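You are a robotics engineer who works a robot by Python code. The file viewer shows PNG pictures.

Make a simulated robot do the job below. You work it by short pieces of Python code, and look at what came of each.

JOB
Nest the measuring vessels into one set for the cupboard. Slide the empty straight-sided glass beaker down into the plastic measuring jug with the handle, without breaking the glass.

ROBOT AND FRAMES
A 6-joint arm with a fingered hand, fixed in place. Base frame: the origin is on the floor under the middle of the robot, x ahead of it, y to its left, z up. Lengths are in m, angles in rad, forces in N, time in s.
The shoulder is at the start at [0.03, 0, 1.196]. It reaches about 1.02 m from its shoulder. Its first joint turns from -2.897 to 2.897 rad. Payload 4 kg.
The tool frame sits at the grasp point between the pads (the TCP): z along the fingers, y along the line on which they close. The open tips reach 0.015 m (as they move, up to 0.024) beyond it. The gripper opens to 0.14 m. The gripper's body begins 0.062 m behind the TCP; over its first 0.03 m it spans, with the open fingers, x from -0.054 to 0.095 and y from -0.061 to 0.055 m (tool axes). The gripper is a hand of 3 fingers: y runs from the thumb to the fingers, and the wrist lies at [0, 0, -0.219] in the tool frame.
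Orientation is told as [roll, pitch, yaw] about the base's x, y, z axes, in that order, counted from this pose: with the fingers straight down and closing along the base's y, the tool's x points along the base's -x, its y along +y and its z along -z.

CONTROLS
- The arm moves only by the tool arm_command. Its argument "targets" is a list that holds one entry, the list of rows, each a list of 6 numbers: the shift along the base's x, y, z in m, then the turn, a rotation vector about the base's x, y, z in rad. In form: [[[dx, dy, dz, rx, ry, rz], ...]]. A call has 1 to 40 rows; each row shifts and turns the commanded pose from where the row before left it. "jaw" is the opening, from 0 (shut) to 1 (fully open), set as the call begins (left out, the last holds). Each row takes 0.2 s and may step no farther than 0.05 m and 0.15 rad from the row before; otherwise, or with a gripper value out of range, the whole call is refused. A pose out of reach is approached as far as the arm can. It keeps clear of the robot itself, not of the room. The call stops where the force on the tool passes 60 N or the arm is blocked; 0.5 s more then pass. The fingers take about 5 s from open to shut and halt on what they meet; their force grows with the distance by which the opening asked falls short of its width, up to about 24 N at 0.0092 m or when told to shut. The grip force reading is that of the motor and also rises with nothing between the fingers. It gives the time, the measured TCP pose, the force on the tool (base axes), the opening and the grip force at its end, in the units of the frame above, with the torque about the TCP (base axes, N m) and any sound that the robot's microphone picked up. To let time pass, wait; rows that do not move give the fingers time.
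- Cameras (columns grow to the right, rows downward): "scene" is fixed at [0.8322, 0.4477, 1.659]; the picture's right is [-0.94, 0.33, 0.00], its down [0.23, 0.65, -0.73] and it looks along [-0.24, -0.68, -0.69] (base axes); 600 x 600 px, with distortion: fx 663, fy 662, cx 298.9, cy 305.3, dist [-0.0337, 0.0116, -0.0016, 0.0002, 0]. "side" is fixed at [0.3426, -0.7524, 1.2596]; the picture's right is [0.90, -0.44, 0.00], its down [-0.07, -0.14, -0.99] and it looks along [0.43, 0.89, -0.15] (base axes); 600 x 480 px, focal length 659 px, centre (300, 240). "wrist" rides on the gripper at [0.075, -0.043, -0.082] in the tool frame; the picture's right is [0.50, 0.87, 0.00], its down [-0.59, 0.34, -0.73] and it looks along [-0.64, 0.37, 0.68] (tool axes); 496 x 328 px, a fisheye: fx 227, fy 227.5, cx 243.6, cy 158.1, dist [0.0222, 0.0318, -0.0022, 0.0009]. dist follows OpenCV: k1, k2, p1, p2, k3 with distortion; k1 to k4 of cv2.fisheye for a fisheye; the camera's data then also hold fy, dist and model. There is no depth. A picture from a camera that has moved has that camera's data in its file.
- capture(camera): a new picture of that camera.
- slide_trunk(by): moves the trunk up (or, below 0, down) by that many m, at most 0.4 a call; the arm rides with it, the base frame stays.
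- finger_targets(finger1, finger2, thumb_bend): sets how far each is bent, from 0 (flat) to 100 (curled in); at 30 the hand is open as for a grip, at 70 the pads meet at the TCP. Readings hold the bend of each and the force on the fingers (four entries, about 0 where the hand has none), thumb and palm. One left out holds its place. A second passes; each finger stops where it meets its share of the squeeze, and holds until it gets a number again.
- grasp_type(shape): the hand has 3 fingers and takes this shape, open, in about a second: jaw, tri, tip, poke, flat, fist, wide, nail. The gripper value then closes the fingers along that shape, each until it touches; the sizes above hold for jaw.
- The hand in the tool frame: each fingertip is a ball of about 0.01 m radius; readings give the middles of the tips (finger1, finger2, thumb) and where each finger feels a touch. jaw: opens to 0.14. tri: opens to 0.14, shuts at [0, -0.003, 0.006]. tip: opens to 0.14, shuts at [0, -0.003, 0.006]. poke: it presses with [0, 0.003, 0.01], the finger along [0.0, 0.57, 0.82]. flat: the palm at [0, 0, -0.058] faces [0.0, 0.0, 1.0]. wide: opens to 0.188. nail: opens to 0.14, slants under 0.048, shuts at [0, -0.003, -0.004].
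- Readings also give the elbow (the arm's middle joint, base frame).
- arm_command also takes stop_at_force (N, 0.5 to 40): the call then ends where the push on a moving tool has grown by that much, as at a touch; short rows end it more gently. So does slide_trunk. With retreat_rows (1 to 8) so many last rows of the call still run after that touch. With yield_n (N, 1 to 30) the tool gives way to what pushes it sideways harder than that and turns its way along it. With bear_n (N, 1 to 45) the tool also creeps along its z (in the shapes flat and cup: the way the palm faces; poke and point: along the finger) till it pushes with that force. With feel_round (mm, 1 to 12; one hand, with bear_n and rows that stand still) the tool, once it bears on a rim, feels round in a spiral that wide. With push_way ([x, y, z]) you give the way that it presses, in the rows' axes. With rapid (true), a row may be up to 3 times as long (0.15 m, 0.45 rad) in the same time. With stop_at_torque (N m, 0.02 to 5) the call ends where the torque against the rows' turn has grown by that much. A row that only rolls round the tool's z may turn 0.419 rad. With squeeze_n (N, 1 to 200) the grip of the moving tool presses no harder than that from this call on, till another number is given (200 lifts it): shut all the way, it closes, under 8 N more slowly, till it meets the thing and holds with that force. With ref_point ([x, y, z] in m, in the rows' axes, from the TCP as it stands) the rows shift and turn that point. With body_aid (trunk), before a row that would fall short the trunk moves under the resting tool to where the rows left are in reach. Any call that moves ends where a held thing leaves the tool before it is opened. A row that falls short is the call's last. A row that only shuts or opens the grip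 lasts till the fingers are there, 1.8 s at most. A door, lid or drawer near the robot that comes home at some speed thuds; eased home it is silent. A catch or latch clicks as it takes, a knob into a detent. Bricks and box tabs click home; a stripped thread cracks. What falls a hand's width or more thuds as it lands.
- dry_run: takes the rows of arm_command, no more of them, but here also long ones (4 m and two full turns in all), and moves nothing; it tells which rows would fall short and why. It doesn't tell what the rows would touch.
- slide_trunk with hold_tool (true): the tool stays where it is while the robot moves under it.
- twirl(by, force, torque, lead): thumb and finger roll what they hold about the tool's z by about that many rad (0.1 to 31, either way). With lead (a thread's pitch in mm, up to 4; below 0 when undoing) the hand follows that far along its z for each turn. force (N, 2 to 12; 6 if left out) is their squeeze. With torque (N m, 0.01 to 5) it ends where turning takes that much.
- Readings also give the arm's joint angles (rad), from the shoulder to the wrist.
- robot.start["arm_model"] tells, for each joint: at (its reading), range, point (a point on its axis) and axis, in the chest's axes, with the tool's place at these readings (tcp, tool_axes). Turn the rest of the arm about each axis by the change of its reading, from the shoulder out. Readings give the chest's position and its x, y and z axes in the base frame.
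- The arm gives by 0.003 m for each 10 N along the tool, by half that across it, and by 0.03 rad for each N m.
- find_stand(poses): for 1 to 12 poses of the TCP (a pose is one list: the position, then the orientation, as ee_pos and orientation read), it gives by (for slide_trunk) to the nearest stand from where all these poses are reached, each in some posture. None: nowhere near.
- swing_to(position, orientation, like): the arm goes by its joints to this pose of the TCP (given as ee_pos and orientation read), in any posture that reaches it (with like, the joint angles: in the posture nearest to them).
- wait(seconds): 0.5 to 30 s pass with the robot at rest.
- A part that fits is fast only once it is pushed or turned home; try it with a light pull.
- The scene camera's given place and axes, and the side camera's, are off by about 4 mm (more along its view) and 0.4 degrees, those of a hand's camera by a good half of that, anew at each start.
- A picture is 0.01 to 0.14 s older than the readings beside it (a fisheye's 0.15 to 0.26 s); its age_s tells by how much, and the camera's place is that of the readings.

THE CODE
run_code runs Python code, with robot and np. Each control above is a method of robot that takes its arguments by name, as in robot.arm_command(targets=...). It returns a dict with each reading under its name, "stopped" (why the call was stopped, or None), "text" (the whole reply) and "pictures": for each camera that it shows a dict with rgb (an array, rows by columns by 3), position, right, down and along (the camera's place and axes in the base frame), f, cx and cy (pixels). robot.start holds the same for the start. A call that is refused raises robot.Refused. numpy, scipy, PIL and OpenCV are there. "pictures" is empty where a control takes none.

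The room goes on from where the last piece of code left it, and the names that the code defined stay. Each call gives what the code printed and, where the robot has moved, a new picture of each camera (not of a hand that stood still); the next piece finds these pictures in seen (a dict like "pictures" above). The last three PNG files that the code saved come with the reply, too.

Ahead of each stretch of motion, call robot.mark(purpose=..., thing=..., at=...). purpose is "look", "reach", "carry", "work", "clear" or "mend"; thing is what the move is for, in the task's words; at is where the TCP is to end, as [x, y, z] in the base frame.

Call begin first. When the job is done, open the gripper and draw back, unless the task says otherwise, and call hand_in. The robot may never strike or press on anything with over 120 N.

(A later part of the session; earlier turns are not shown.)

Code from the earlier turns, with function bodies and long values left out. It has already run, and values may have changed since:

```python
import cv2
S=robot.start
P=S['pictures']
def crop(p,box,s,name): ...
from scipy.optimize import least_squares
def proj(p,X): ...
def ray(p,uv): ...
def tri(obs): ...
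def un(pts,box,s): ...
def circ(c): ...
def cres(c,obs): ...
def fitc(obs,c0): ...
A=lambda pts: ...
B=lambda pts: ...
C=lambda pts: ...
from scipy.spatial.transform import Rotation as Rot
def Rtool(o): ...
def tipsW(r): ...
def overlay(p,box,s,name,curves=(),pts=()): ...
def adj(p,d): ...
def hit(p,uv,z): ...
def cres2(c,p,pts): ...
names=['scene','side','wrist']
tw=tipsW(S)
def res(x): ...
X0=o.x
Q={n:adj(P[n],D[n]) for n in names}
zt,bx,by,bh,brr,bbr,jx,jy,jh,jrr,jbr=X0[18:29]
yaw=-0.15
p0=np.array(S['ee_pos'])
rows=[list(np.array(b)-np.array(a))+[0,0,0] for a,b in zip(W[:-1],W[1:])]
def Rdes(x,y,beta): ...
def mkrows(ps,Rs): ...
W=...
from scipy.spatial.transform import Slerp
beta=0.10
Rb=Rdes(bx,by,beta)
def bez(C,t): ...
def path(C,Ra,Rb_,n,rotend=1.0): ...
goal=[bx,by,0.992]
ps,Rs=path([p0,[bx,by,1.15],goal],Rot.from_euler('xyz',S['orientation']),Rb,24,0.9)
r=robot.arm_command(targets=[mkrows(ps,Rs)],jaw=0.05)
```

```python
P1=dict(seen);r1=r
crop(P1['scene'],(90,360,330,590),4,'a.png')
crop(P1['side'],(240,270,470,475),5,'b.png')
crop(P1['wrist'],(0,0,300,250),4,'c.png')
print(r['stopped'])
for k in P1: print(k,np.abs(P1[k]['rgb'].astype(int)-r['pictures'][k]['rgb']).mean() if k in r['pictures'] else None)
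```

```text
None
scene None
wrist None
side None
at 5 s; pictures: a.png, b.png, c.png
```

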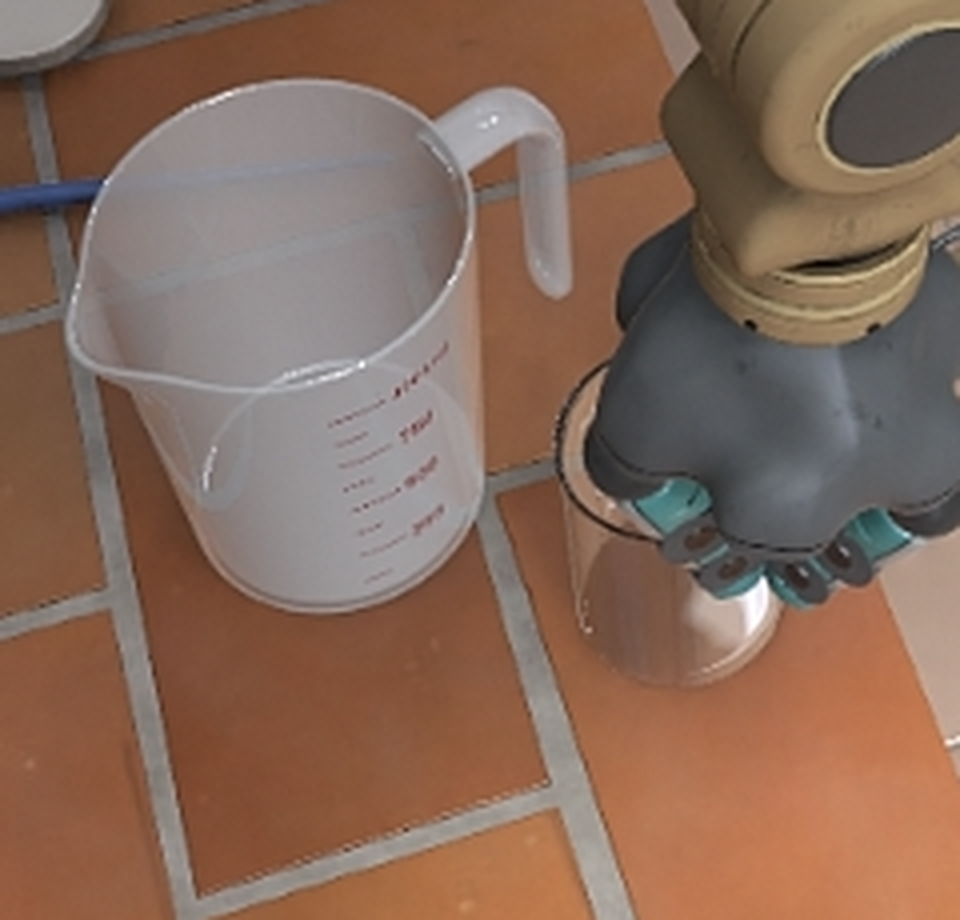

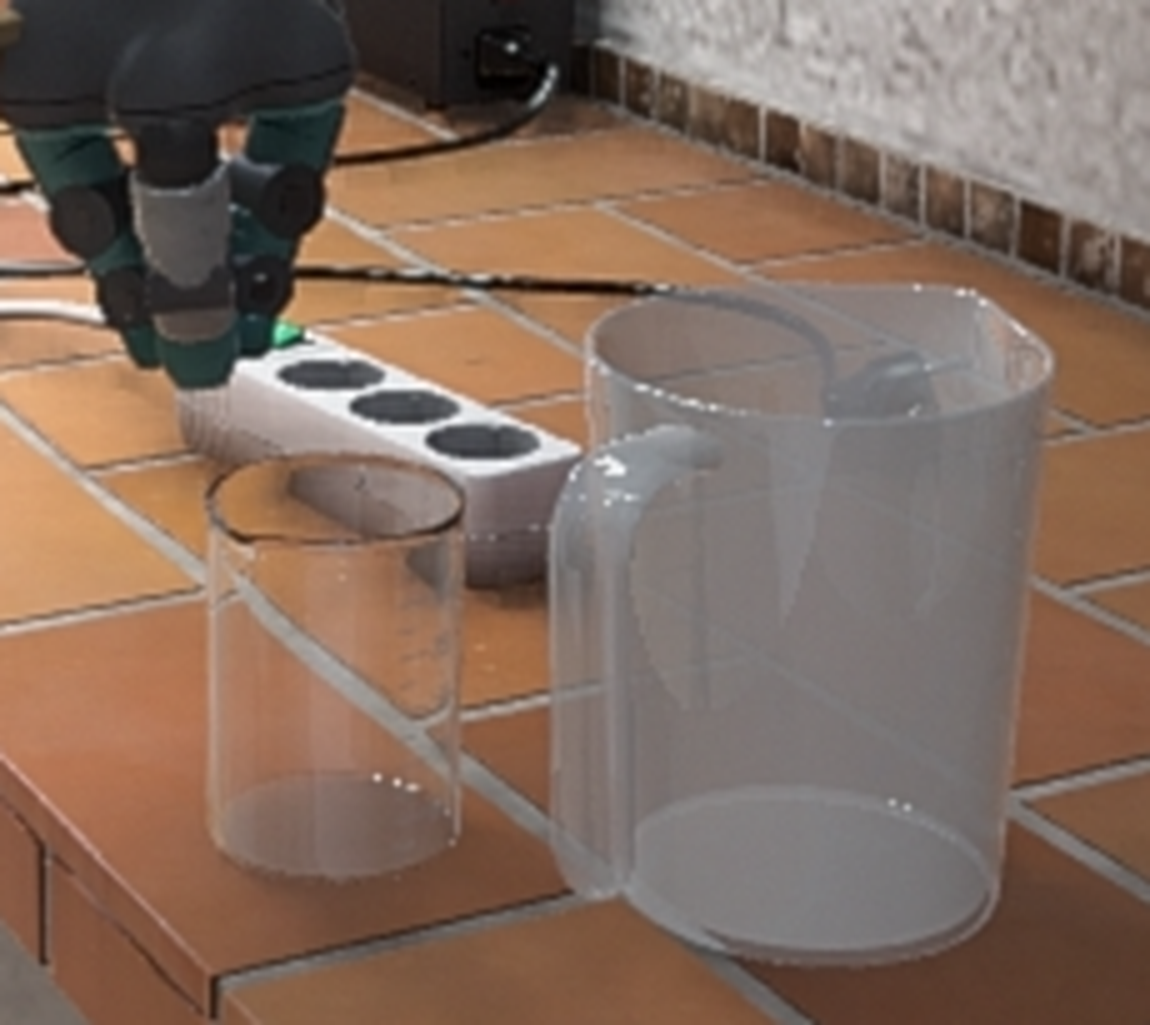

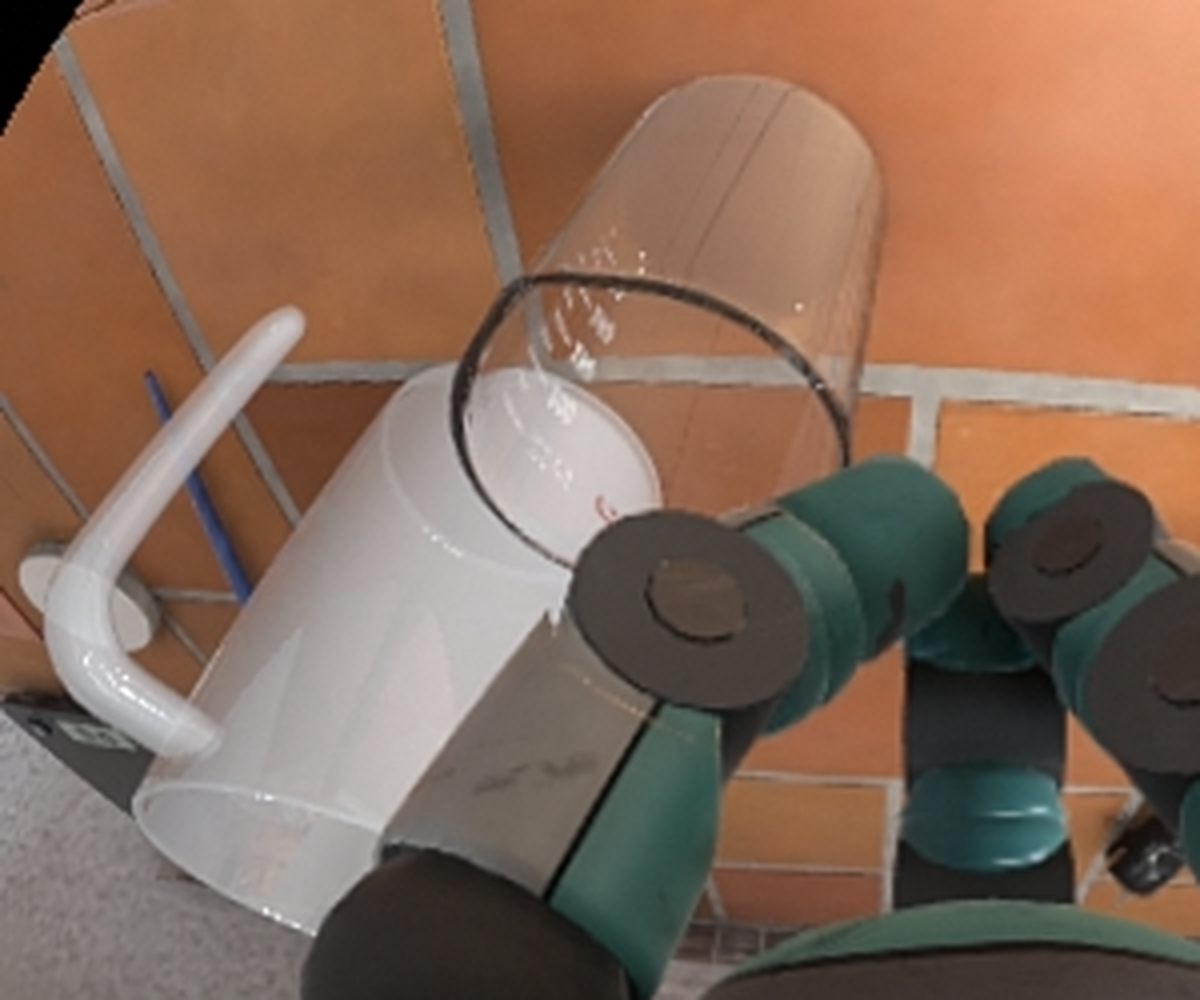

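```python
def camR(p): return np.array([p['right'],p['down'],p['along']])
def adjw(p,d):
    M=camR(p).T@camR(P['wrist']);return adj(p,np.r_[M@d[:3],M@d[3:]])
def cam(PP,n,x): 
    i=names.index(n);d=x[6*i:6*i+6]
    return adjw(PP[n],d) if n=='wrist' else adj(PP[n],d)
br1=[un([(605,366),(570,402),(557,450),(572,495),(610,528),(650,541)],(90,360),4),
     un([(208,500),(250,464),(330,454),(410,464),(463,500),(430,530),(340,541)],(240,270),5),
     un([(660,288),(720,308),(780,346),(820,391),(843,440),(457,420),(470,470),(505,520),(560,561)],(0,0),4)]
bb1=[un([(620,670),(680,686),(740,668),(778,620)],(90,360),4),un([(260,870),(335,880),(410,869),(335,775)],(240,270),5),un([(680,86),(740,75),(800,88),(850,125),(880,180)],(0,0),4)]
jr1=un([(138,808),(170,785),(230,790),(300,803),(370,826),(170,855),(230,895),(300,927)],(0,0),4)
jb1=un([(410,378),(445,364),(540,371),(600,400),(640,445),(660,495)],(0,0),4)
J1={0:un([(548,372)],(0,0),4),2:un([(925,383)],(0,0),4)}
def res1(x):
    r=list(res(x[:35]));zt,_,_,bh,brr,bbr,jx,jy,jh,jrr,jbr=x[18:29];b=x[35:37]
    for n,a,c in zip(names,br1,bb1):
        cm=cam(P1,n,x);r+=list(cres2([*b,zt+bh,brr],cm,a)/.6)+list(cres2([*b,zt+.001,bbr],cm,c)/.8)
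    r+=list(cres2([jx,jy,zt+jh,jrr],cm,jr1)/.6)+list(cres2([jx,jy,zt+.001,jbr],cm,jb1)/.8)
    for k,u in J1.items(): r+=list((proj(cm,[*x[29+2*k:31+2*k],zt])-u)[0]/1.5)
    return np.array(r)
o=least_squares(res1,np.r_[X0,.73,.01],x_scale=.005,loss='soft_l1');X1=o.x
print(X1[:18].reshape(3,6).round(4),X1[18:29].round(4),X1[35:].round(4));print(o.fun[len(res(X0)):].round(1))
zt,_,_,bh,brr,bbr,jx,jy,jh,jrr,jbr=X1[18:29];bx,by=X1[35:37]
sp=hit(cam(P1,'wrist',X1),un([(522,281)],(0,0),4),zt+bh)[0]-[bx,by,0];print(sp,np.degrees(np.arctan2(sp[1],sp[0])))
cs=[circ(c) for c in([bx,by,zt+bh,brr],[bx,by,zt,bbr],[jx,jy,zt+jh,jrr],[jx,jy,zt,jbr])]
overlay(cam(P1,'wrist',X1),(0,0,400,260),3,'c.png',cs,tipsW(r1));overlay(cam(P1,'side',X1),(190,240,350,450),5,'b.png',cs,tipsW(r1))
```

```text
[[ 0.0009  0.004   0.0045 -0.0005 -0.0016 -0.0022]
 [ 0.0018  0.0009 -0.0019  0.0048 -0.0044 -0.0045]
 [ 0.0072 -0.0039 -0.0018  0.006   0.0037  0.0087]] [ 0.8593  0.7196  0.0715  0.0948  0.0346  0.0332  0.8297 -0.0728  0.1453
  0.0589  0.0498] [0.7313 0.009 ]
[ 1.1  0.8  0.4 -0.2 -0.5 -0.2 -0.3 -1.  -0.8 -0.3 -0.8  0.2  0.1 -0.2
  0.3  0.7 -0.4  0.1 -0.2  0.  -0.3  0.3  0.1 -0.  -0.2  0.1 -2.  -1.1
  0.   0.6  0.4  0.1  0.4  0.5  1.   0.5  0.8 -0.6 -0.1 -1.1 -0.1 -0.2
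 -0.5  0.4 -0.7 -1.5 -1.1 -2.2 -2.  -1.  -1.3  1.3  0.6]
[-0.0351103  -0.01386506  0.95406176] -158.45093655313653
at 5 s; pictures: c.png, b.png
```

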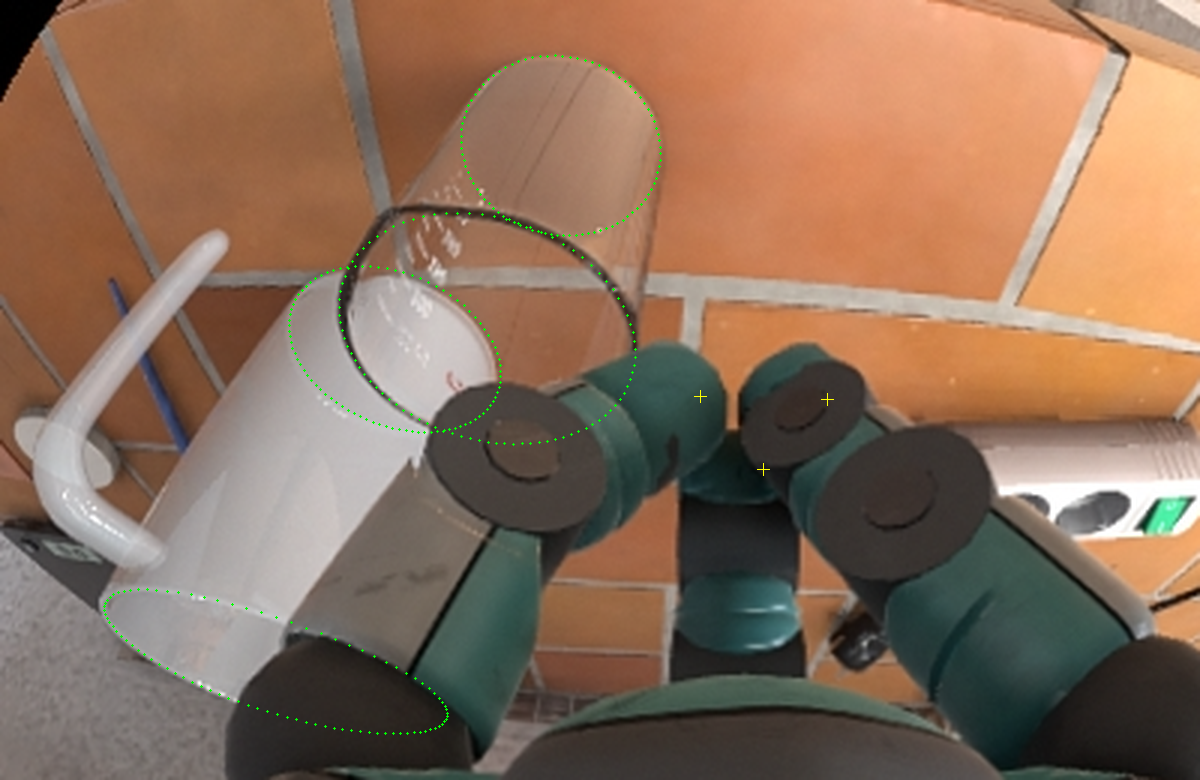

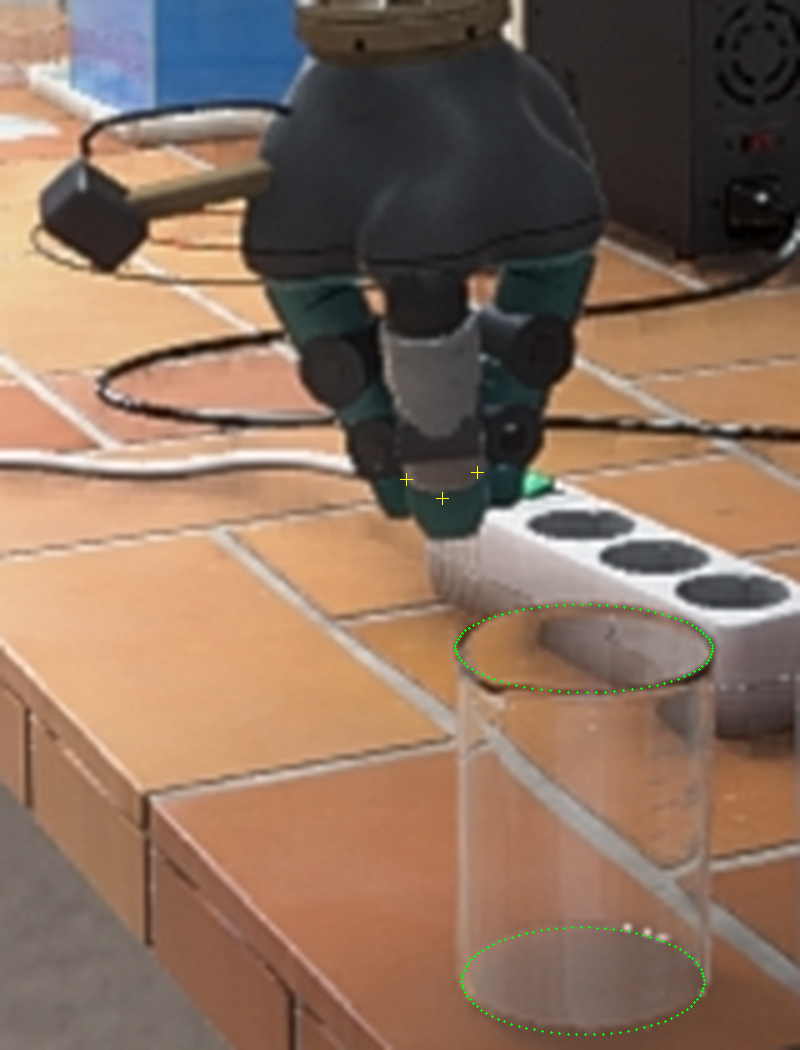

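```python
P2={}
for n in names:
    c=robot.capture(camera=n);P2[n]=c['pictures'][n]
    a=cv2.cvtColor(P1[n]['rgb'],cv2.COLOR_RGB2GRAY);b=cv2.cvtColor(P2[n]['rgb'],cv2.COLOR_RGB2GRAY)
    pts=br1[names.index(n)].astype(np.float32).reshape(-1,1,2)
    q,st,_=cv2.calcOpticalFlowPyrLK(a,b,pts,None);print(n,(q-pts).reshape(-1,2).mean(0).round(2),P2[n]['position']-P1[n]['position'])
print(c['text'])
tw1=tipsW(r1)
def res2(x):
    r=list(res1(x))
    r.append((proj(cam(P1,'wrist',x),tw1[1])[0,0]-245.5)/.7)
    r.append((proj(cam(P,'wrist',x),tw[1])[0,0]-244.5)/.7)
    r+=list((proj(cam(P1,'wrist',x),tw1[2])[0]-[221,133])/3)
    r+=list((proj(cam(P,'wrist',x),tw[2])[0]-[96,86])/3)
    r+=list((proj(cam(P,'wrist',x),tw[0])[0]-[392,86])/3)
    r+=list((proj(cam(P1,'side',x),tw1[2])[0]-un([(447,503)],(190,240),5)[0])/.7)
    return np.array(r)
o=least_squares(res2,X1,x_scale=.005,loss='soft_l1');X2=o.x
print(X2[:18].reshape(3,6).round(4),X2[18:29].round(4),X2[35:].round(4));print(o.fun[len(res(X0)):].round(1))
```

```text
scene [-0.  0.] [0. 0. 0.]
side [0. 0.] [0. 0. 0.]
wrist [-0.02 -0.04] [0. 0. 0.]
taken
[[ 0.0014  0.0096  0.0062 -0.0007 -0.0005 -0.0015]
 [ 0.0033  0.0017 -0.0022  0.0062 -0.003  -0.0017]
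 [ 0.0047 -0.0001 -0.0021  0.0067  0.0023  0.0059]] [ 0.8587  0.7192  0.0757  0.0949  0.0347  0.0332  0.8296 -0.0692  0.1455
  0.0591  0.05  ] [0.7309 0.0131]
[ 1.3  1.   0.5 -0.2 -0.7 -0.4 -0.3 -1.1 -0.9 -0.4 -1.2  0.1  0.1 -0.2
  0.5  0.9 -0.3  0.1 -0.1  0.2 -0.3  0.4  0.2  0.1 -0.1  0.2 -2.2 -1.2
 -0.1  0.6  0.2 -0.   0.4  0.5  1.1  0.8  1.  -0.5 -0.1 -1.1  0.1  0.
 -0.3  0.4 -0.6 -1.4 -1.  -2.1 -2.  -1.  -1.2  1.3  0.5  1.1 -2.5  1.1
 -0.3  0.2 -0.6  0.5 -0.8  0.7 -0.6]
at 5 s; pictures: none, as the robot has not moved
```

```python
zt,_,_,bh,brr,bbr,jx,jy,jh,jrr,jbr=X2[18:29];bx,by=0.7307,0.0122
g2=np.array([bx,by,0.955])
pc=np.array(r1['ee_pos'])
ps,Rs=path([pc,[bx,by,0.993],[bx,by,0.99],g2],Rb,Rb,10)
for p in ps:
    assert p[2]>0.974 or np.hypot(p[0]-bx,p[1]-by)<0.005,p
robot.mark(purpose='reach',thing='glass beaker',at=g2.tolist())
r=robot.arm_command(targets=[mkrows(ps,Rs)])
print(r['text'])
```

```text
time: 7.7
ee_pos: [0.7314, 0.0118, 0.9557]
orientation: [0.05, -0.09, -0.425]
wrist_force: [0.1, 0.0, -0.1]
wrist_torque: [0.04, 0.02, -0.01]
finger_gap: 0.0024
gripper_force: 0.1
shape: jaw
bend: [69.0, 69.0, 68.0]
finger forces: [0.1, 0.0, 0.0, 0.1, 0.0, 0.0]
fingertips: [[0.0103, 0.0064, 0.0061], [-0.0099, 0.0061, 0.0059], [0.0002, -0.0129, 0.0056]]
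joint angles: [-0.014, 1.042, 0.0, 2.232, 0.009, 1.47, -1.136]
elbow: [0.3443, 0.0059, 1.382]
joints allow a turn about the tool's z of: [4.014, -1.745]
trunk travel left (down, up): [-0.195, 0.395]
chest position: [0.0001, 0.0009, 1.1955]
chest axes: [[1.0, 0.0, -0.0003], [0.0, 1.0, 0.0], [0.0003, 0.0, 1.0]]
at 8 s; pictures: scene, wrist, side
```

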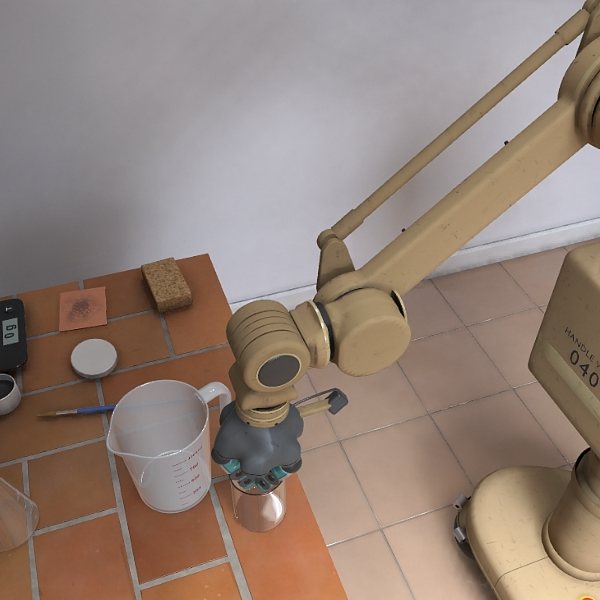

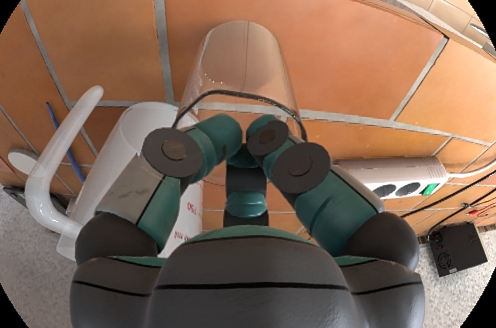

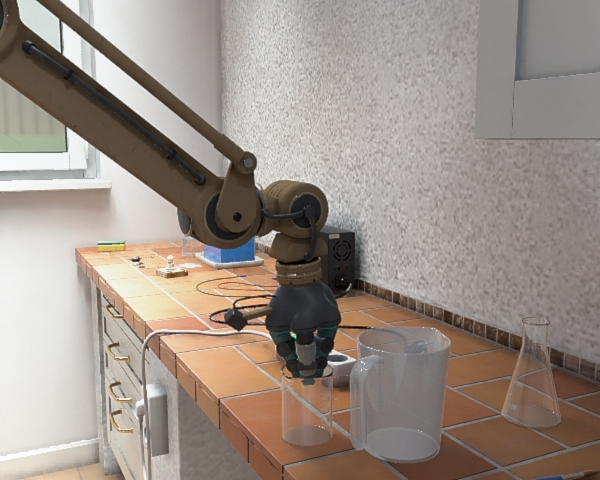

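```python
P3=dict(seen);r3=r
cs=[circ(c) for c in([bx,by,zt+bh,brr],[bx,by,zt,bbr],[jx,jy,zt+jh,jrr],[jx,jy,zt,jbr])]
overlay(cam(P3,'wrist',X2),(40,0,340,270),4,'c.png',cs,tipsW(r3));overlay(cam(P3,'side',X2),(220,280,380,460),6,'b.png',cs,tipsW(r3))
```

```text
at 8 s; pictures: c.png, b.png
```

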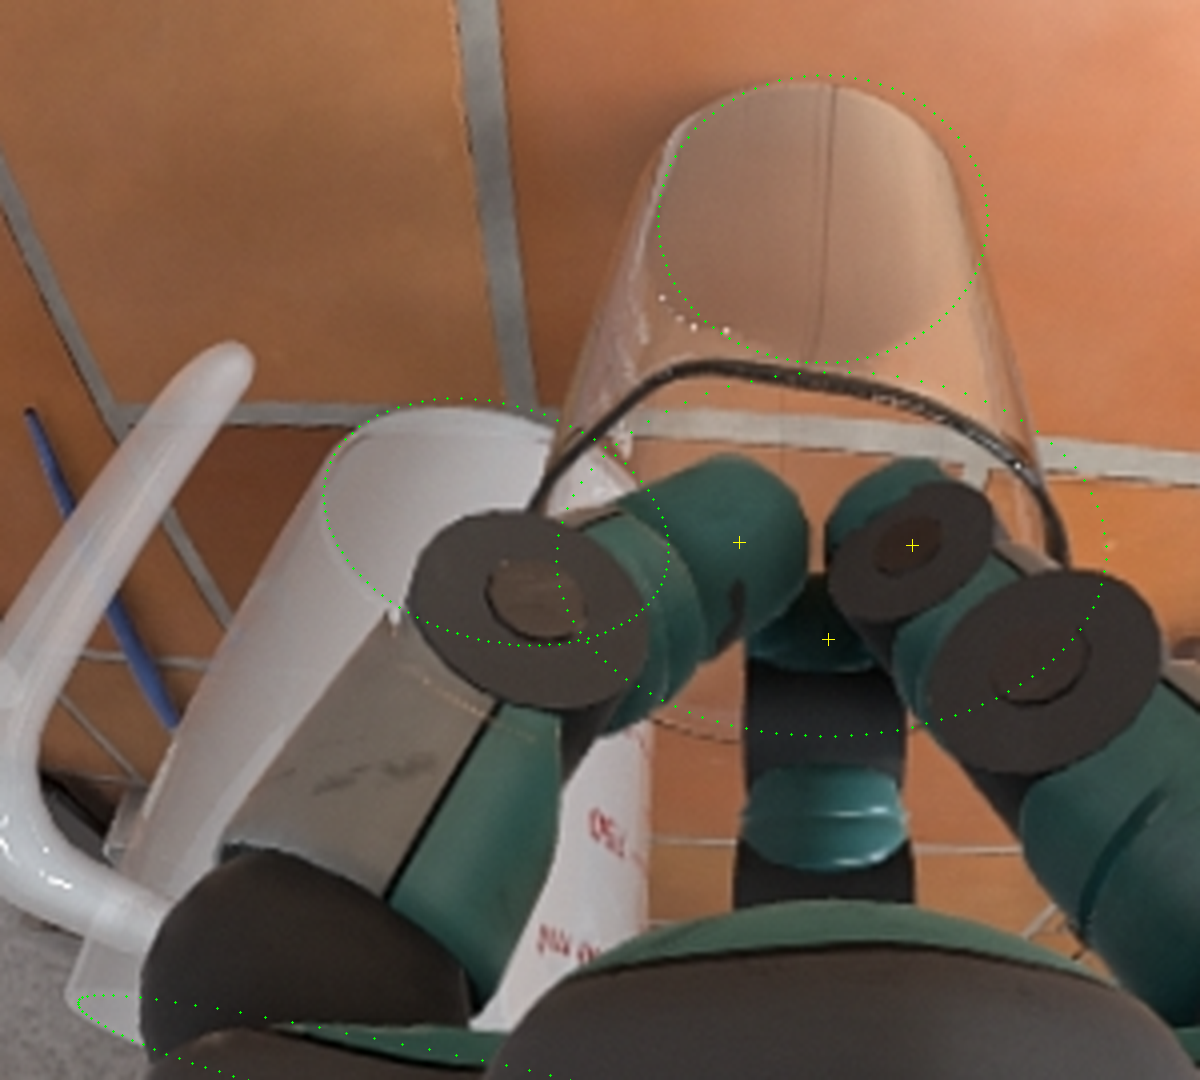

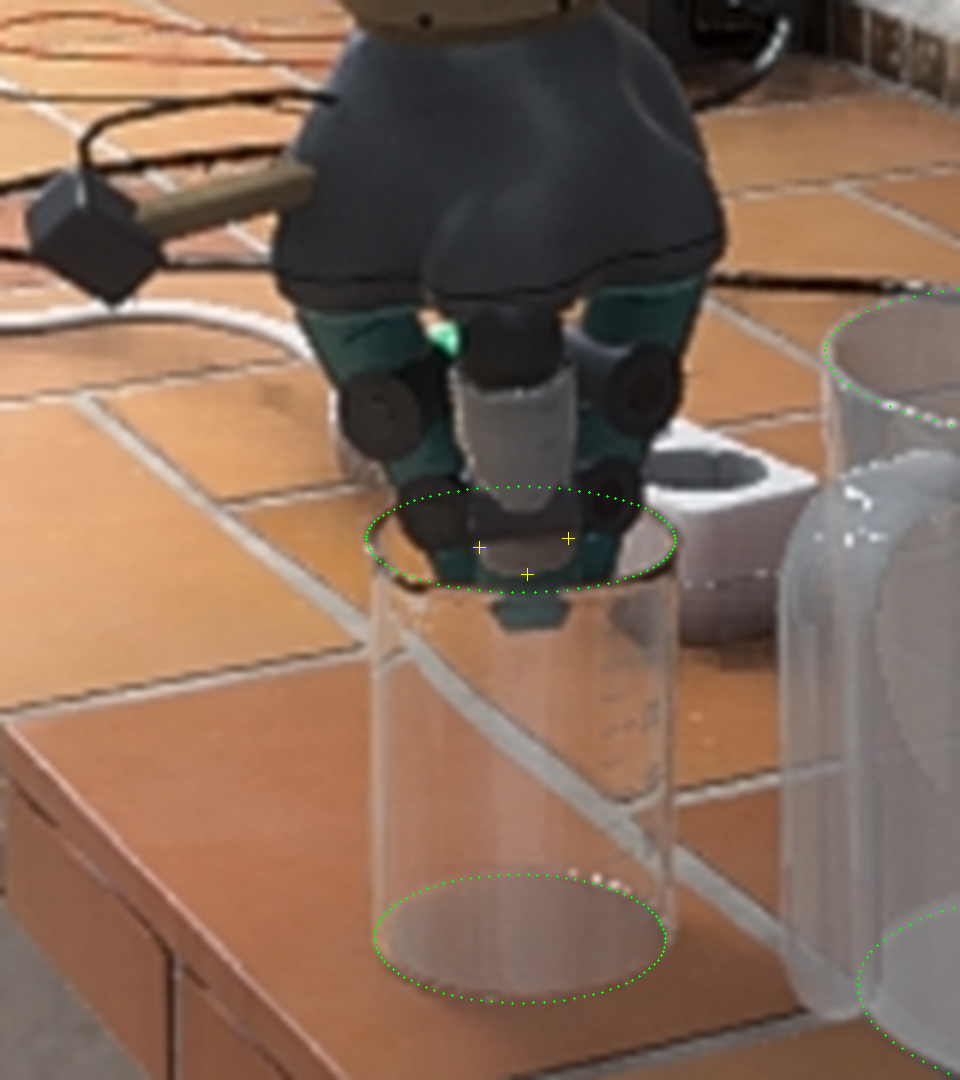

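```python
robot.mark(purpose='reach',thing='glass beaker',at=[0.7310,0.0088,0.9517])
rows=[[-0.0002,-0.0015,-0.002,0,0,0]]*2+[[0]*6]*3
r=robot.arm_command(targets=[rows],jaw=0.15,squeeze_n=15)
print(r['text'])
```

```text
time: 9.1
ee_pos: [0.7301, 0.0093, 0.9603]
orientation: [0.056, -0.088, -0.426]
wrist_force: [4.0, -0.7, 24.4]
mean force: [4.09, -0.01, 19.17]
wrist_torque: [0.25, 0.15, -0.04]
finger_gap: 0.0247
gripper_force: 4.0
shape: jaw
bend: [75.0, 71.0, 63.0]
finger forces: [14.1, 6.2, 0.0, 0.1, 5.8, 0.1]
fingertips: [[0.0123, 0.0071, 0.0001], [-0.0157, 0.0085, 0.0031], [0.0001, -0.0172, 0.0029]]
touch: [[0.028, 0.0152, 0.0041], [-0.0254, 0.0147, 0.0085], [-0.0005, -0.0321, 0.0028]]
joint angles: [-0.009, 1.033, 0.0, 2.229, 0.014, 1.47, -1.14]
elbow: [0.3428, 0.0025, 1.3813]
joints allow a turn about the tool's z of: [4.014, -1.745]
trunk travel left (down, up): [-0.195, 0.395]
chest position: [-0.0009, 0.0003, 1.1951]
chest axes: [[1.0, -0.0001, 0.0013], [0.0001, 1.0, 0.0], [-0.0013, 0.0, 1.0]]
at 9 s; pictures: scene, wrist, side
```

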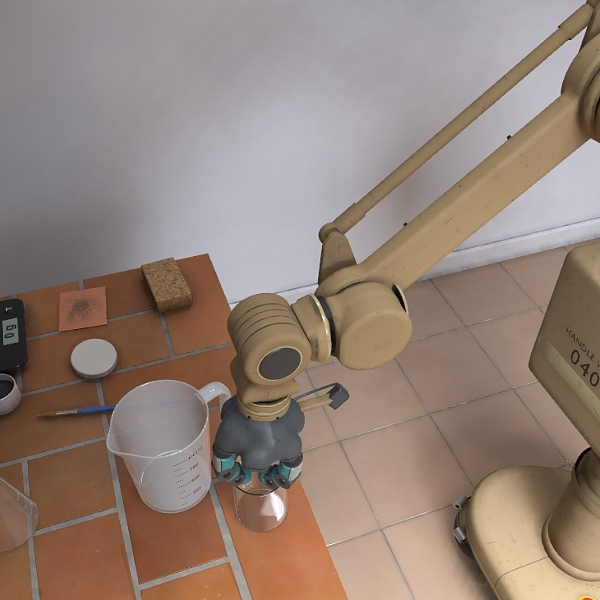

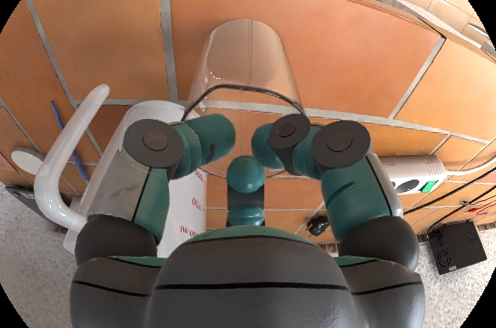

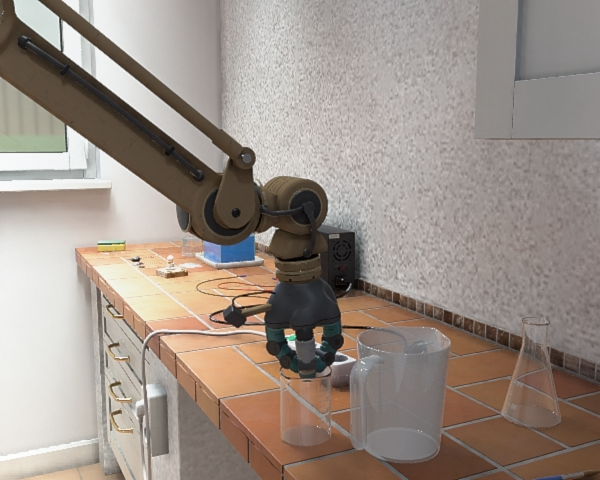

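```python
P4=dict(seen);r4=r
overlay(cam(P4,'wrist',X2),(60,0,440,270),3,'c.png',[],tipsW(r4));overlay(cam(P4,'side',X2),(220,280,380,460),6,'b.png',[],tipsW(r4))
crop(P4['scene'],(190,400,330,550),6,'a.png')
print(np.array(r4['ee_pos'])+np.array(r4['touch'])@Rtool(r4['orientation']).T, tipsW(r4))
```

```text
[[ 0.71132677  0.03473673  0.95460891]
 [ 0.76001533  0.01236465  0.95489807]
 [ 0.7177419  -0.02011516  0.95576944]] [[ 0.72185049  0.02083429  0.95951539]
 [ 0.7481298   0.01062843  0.95907056]
 [ 0.7232887  -0.00628936  0.95644799]]
at 9 s; pictures: c.png, b.png, a.png
```

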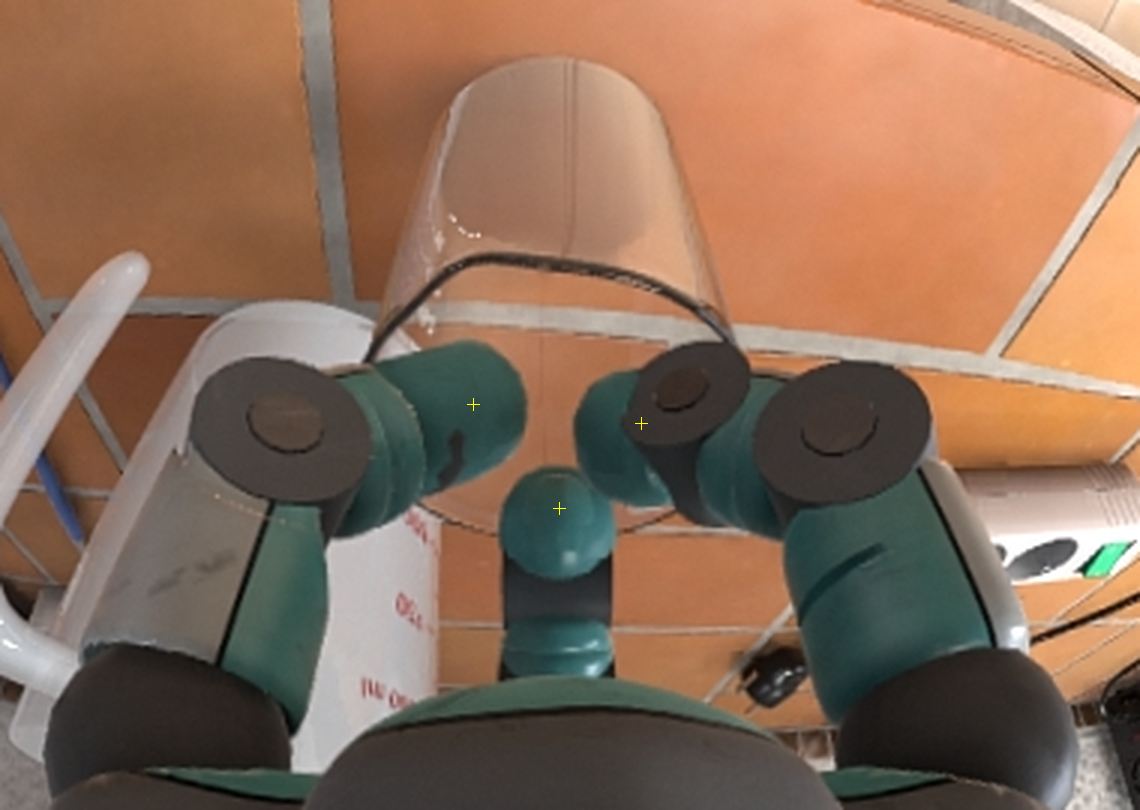

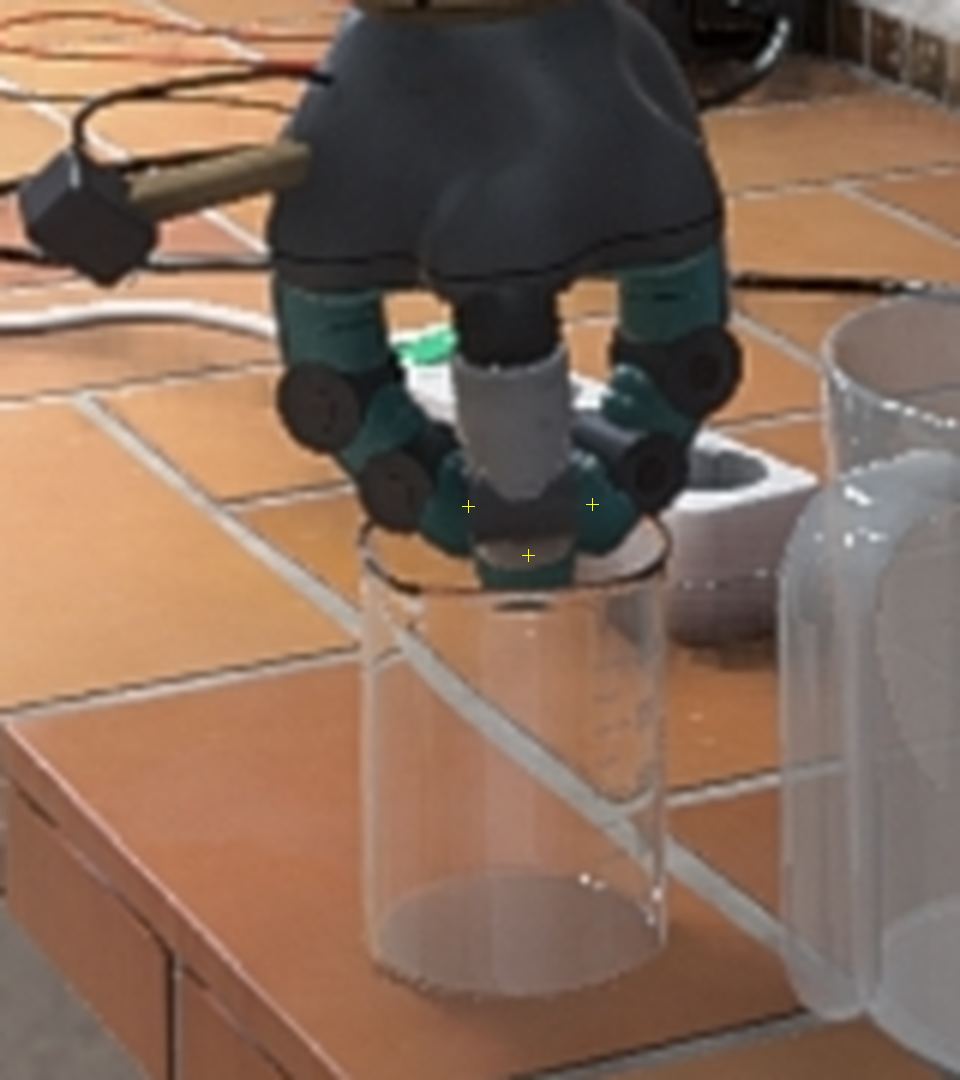

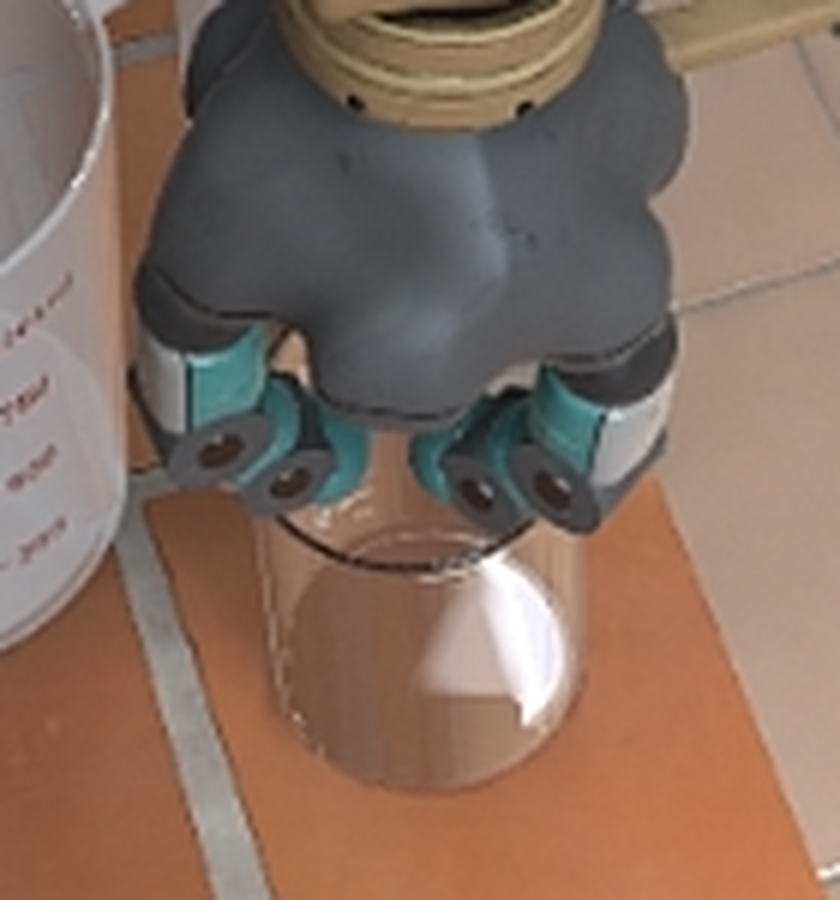

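```python
T=np.array(r4['ee_pos'])+np.array(r4['touch'])@Rtool(r4['orientation']).T
print(least_squares(lambda c:np.hypot(T[:,0]-c[0],T[:,1]-c[1])-c[2],[.73,.01,.03]).x)
robot.mark(purpose='mend',thing='glass beaker',at=[0.735,0.009,0.980])
r=robot.arm_command(targets=[[[-0.0007,0,0.003,0,0,0]]*2+[[0,0,0.001,0,0,0]]*3],jaw=0.04,squeeze_n=200)
print(r['text'])
if max(r['finger forces'])<0.6 and abs(r['wrist_force'][2])<2.5:
    dz=0.980-r['ee_pos'][2]
    r=robot.arm_command(targets=[[[0,0,dz*.3,0,0,0],[0.001,0,dz*.4,0,0,0],[0.004,0,dz*.3,0,0,0]]])
    print(r['text'])
```

```text
[0.72898552 0.00900091 0.0312116 ]
time: 9.9
ee_pos: [0.7285, 0.0101, 0.9579]
orientation: [0.051, -0.087, -0.424]
wrist_force: [-0.2, -0.4, -0.7]
wrist_torque: [0.01, 0.01, 0.01]
finger_gap: 0.0213
gripper_force: 0.0
shape: jaw
bend: [78.0, 78.0, 63.0]
finger forces: [0.0, 0.1, 0.0, 0.1, 0.1, 0.0]
fingertips: [[0.0085, 0.0047, -0.0032], [-0.0081, 0.0051, -0.0032], [0.0003, -0.01, -0.0013]]
joint angles: [-0.012, 1.028, 0.0, 2.236, 0.009, 1.47, -1.138]
elbow: [0.3411, 0.0047, 1.3871]
joints allow a turn about the tool's z of: [4.014, -1.745]
trunk travel left (down, up): [-0.195, 0.395]
chest position: [0.0008, -0.0004, 1.1959]
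chest axes: [[1.0, 0.0001, -0.0002], [-0.0001, 1.0, -0.0001], [0.0002, 0.0001, 1.0]]
stopped in row 3: the held thing left the tool; the commanded pose is now the measured one
time: 11.0
ee_pos: [0.732, 0.0101, 0.9808]
orientation: [0.051, -0.087, -0.424]
wrist_force: [-0.7, 0.4, 0.9]
wrist_torque: [0.01, -0.04, -0.01]
finger_gap: 0.0114
gripper_force: 10.7
shape: jaw
bend: [69.0, 69.0, 68.0]
finger forces: [0.0, 0.0, 0.1, 0.0, 0.0, 0.0]
fingertips: [[0.0116, 0.007, 0.0069], [-0.012, 0.0066, 0.0072], [-0.0007, -0.0128, 0.0047]]
joint angles: [-0.012, 1.0, 0.0, 2.185, 0.009, 1.47, -1.138]
elbow: [0.338, 0.0041, 1.3939]
joints allow a turn about the tool's z of: [4.014, -1.745]
trunk travel left (down, up): [-0.195, 0.395]
chest position: [0.001, -0.0005, 1.196]
chest axes: [[1.0, 0.0, -0.0004], [0.0, 1.0, 0.0], [0.0004, 0.0, 1.0]]
at 11 s; pictures: scene, wrist, side
```

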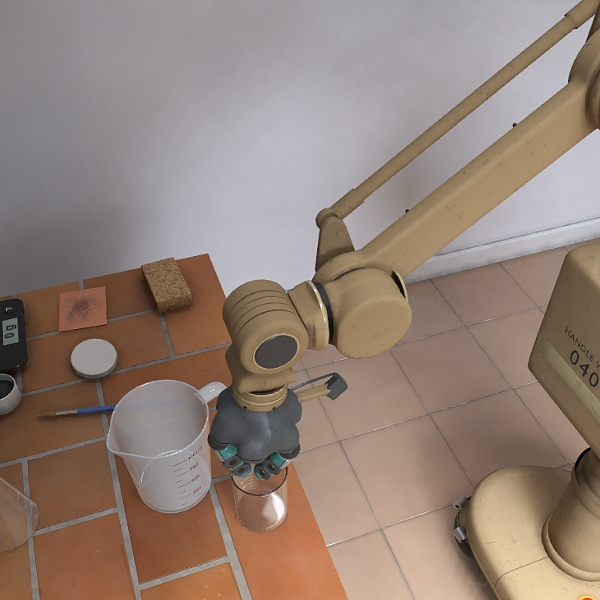

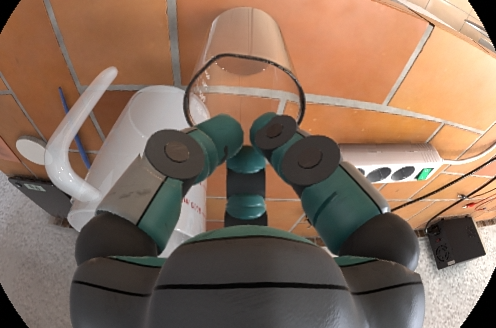

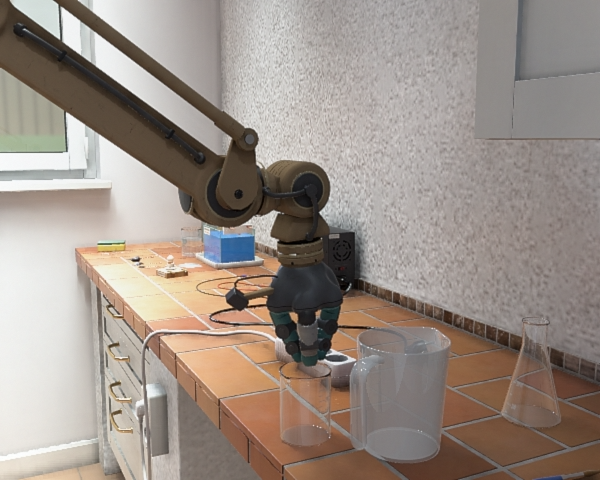

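```python
P5=dict(seen);r5=r
def toolray(PP,rr,uv):
    c=cam(PP,'wrist',X2);R=Rtool(rr['orientation'])
    return R.T@(c['position']-np.array(rr['ee_pos'])),R.T@ray(c,uv)[0]
e=np.array([.866,.5,0]);nn=np.array([.5,-.866,0])
for nm,PP,rr,uvs in [('open',P,S,[(398,133),(395,88)]),('shut',P3,r3,[(40+1037/4,668/4),(40+908/4,545/4)]),('buck',P4,r4,[(339.3,141.7),(287,129)])]:
    for uv in uvs:
        o_,d=toolray(PP,rr,uv);t=(0.0115-o_@nn)/(d@nn);X=o_+t*d;print(nm,round(X@e,4),round(X[2],4))
bx,by=0.729,0.009
cs=[circ(c) for c in([bx,by,zt+bh,brr],[bx,by,zt,bbr],[jx,jy,zt+jh,jrr],[jx,jy,zt,jbr])]
overlay(cam(P5,'wrist',X2),(40,0,340,270),4,'c.png',cs,tipsW(r5));overlay(cam(P5,'side',X2),(220,260,380,460),6,'b.png',cs,tipsW(r5))
crop(P5['scene'],(190,380,330,550),6,'a.png')
```

```text
open 0.0635 -0.0317
open 0.0738 -0.0103
shut 0.0266 -0.0296
shut 0.0161 -0.008
buck 0.0421 -0.0259
buck 0.0246 -0.0093
at 11 s; pictures: c.png, b.png, a.png
```

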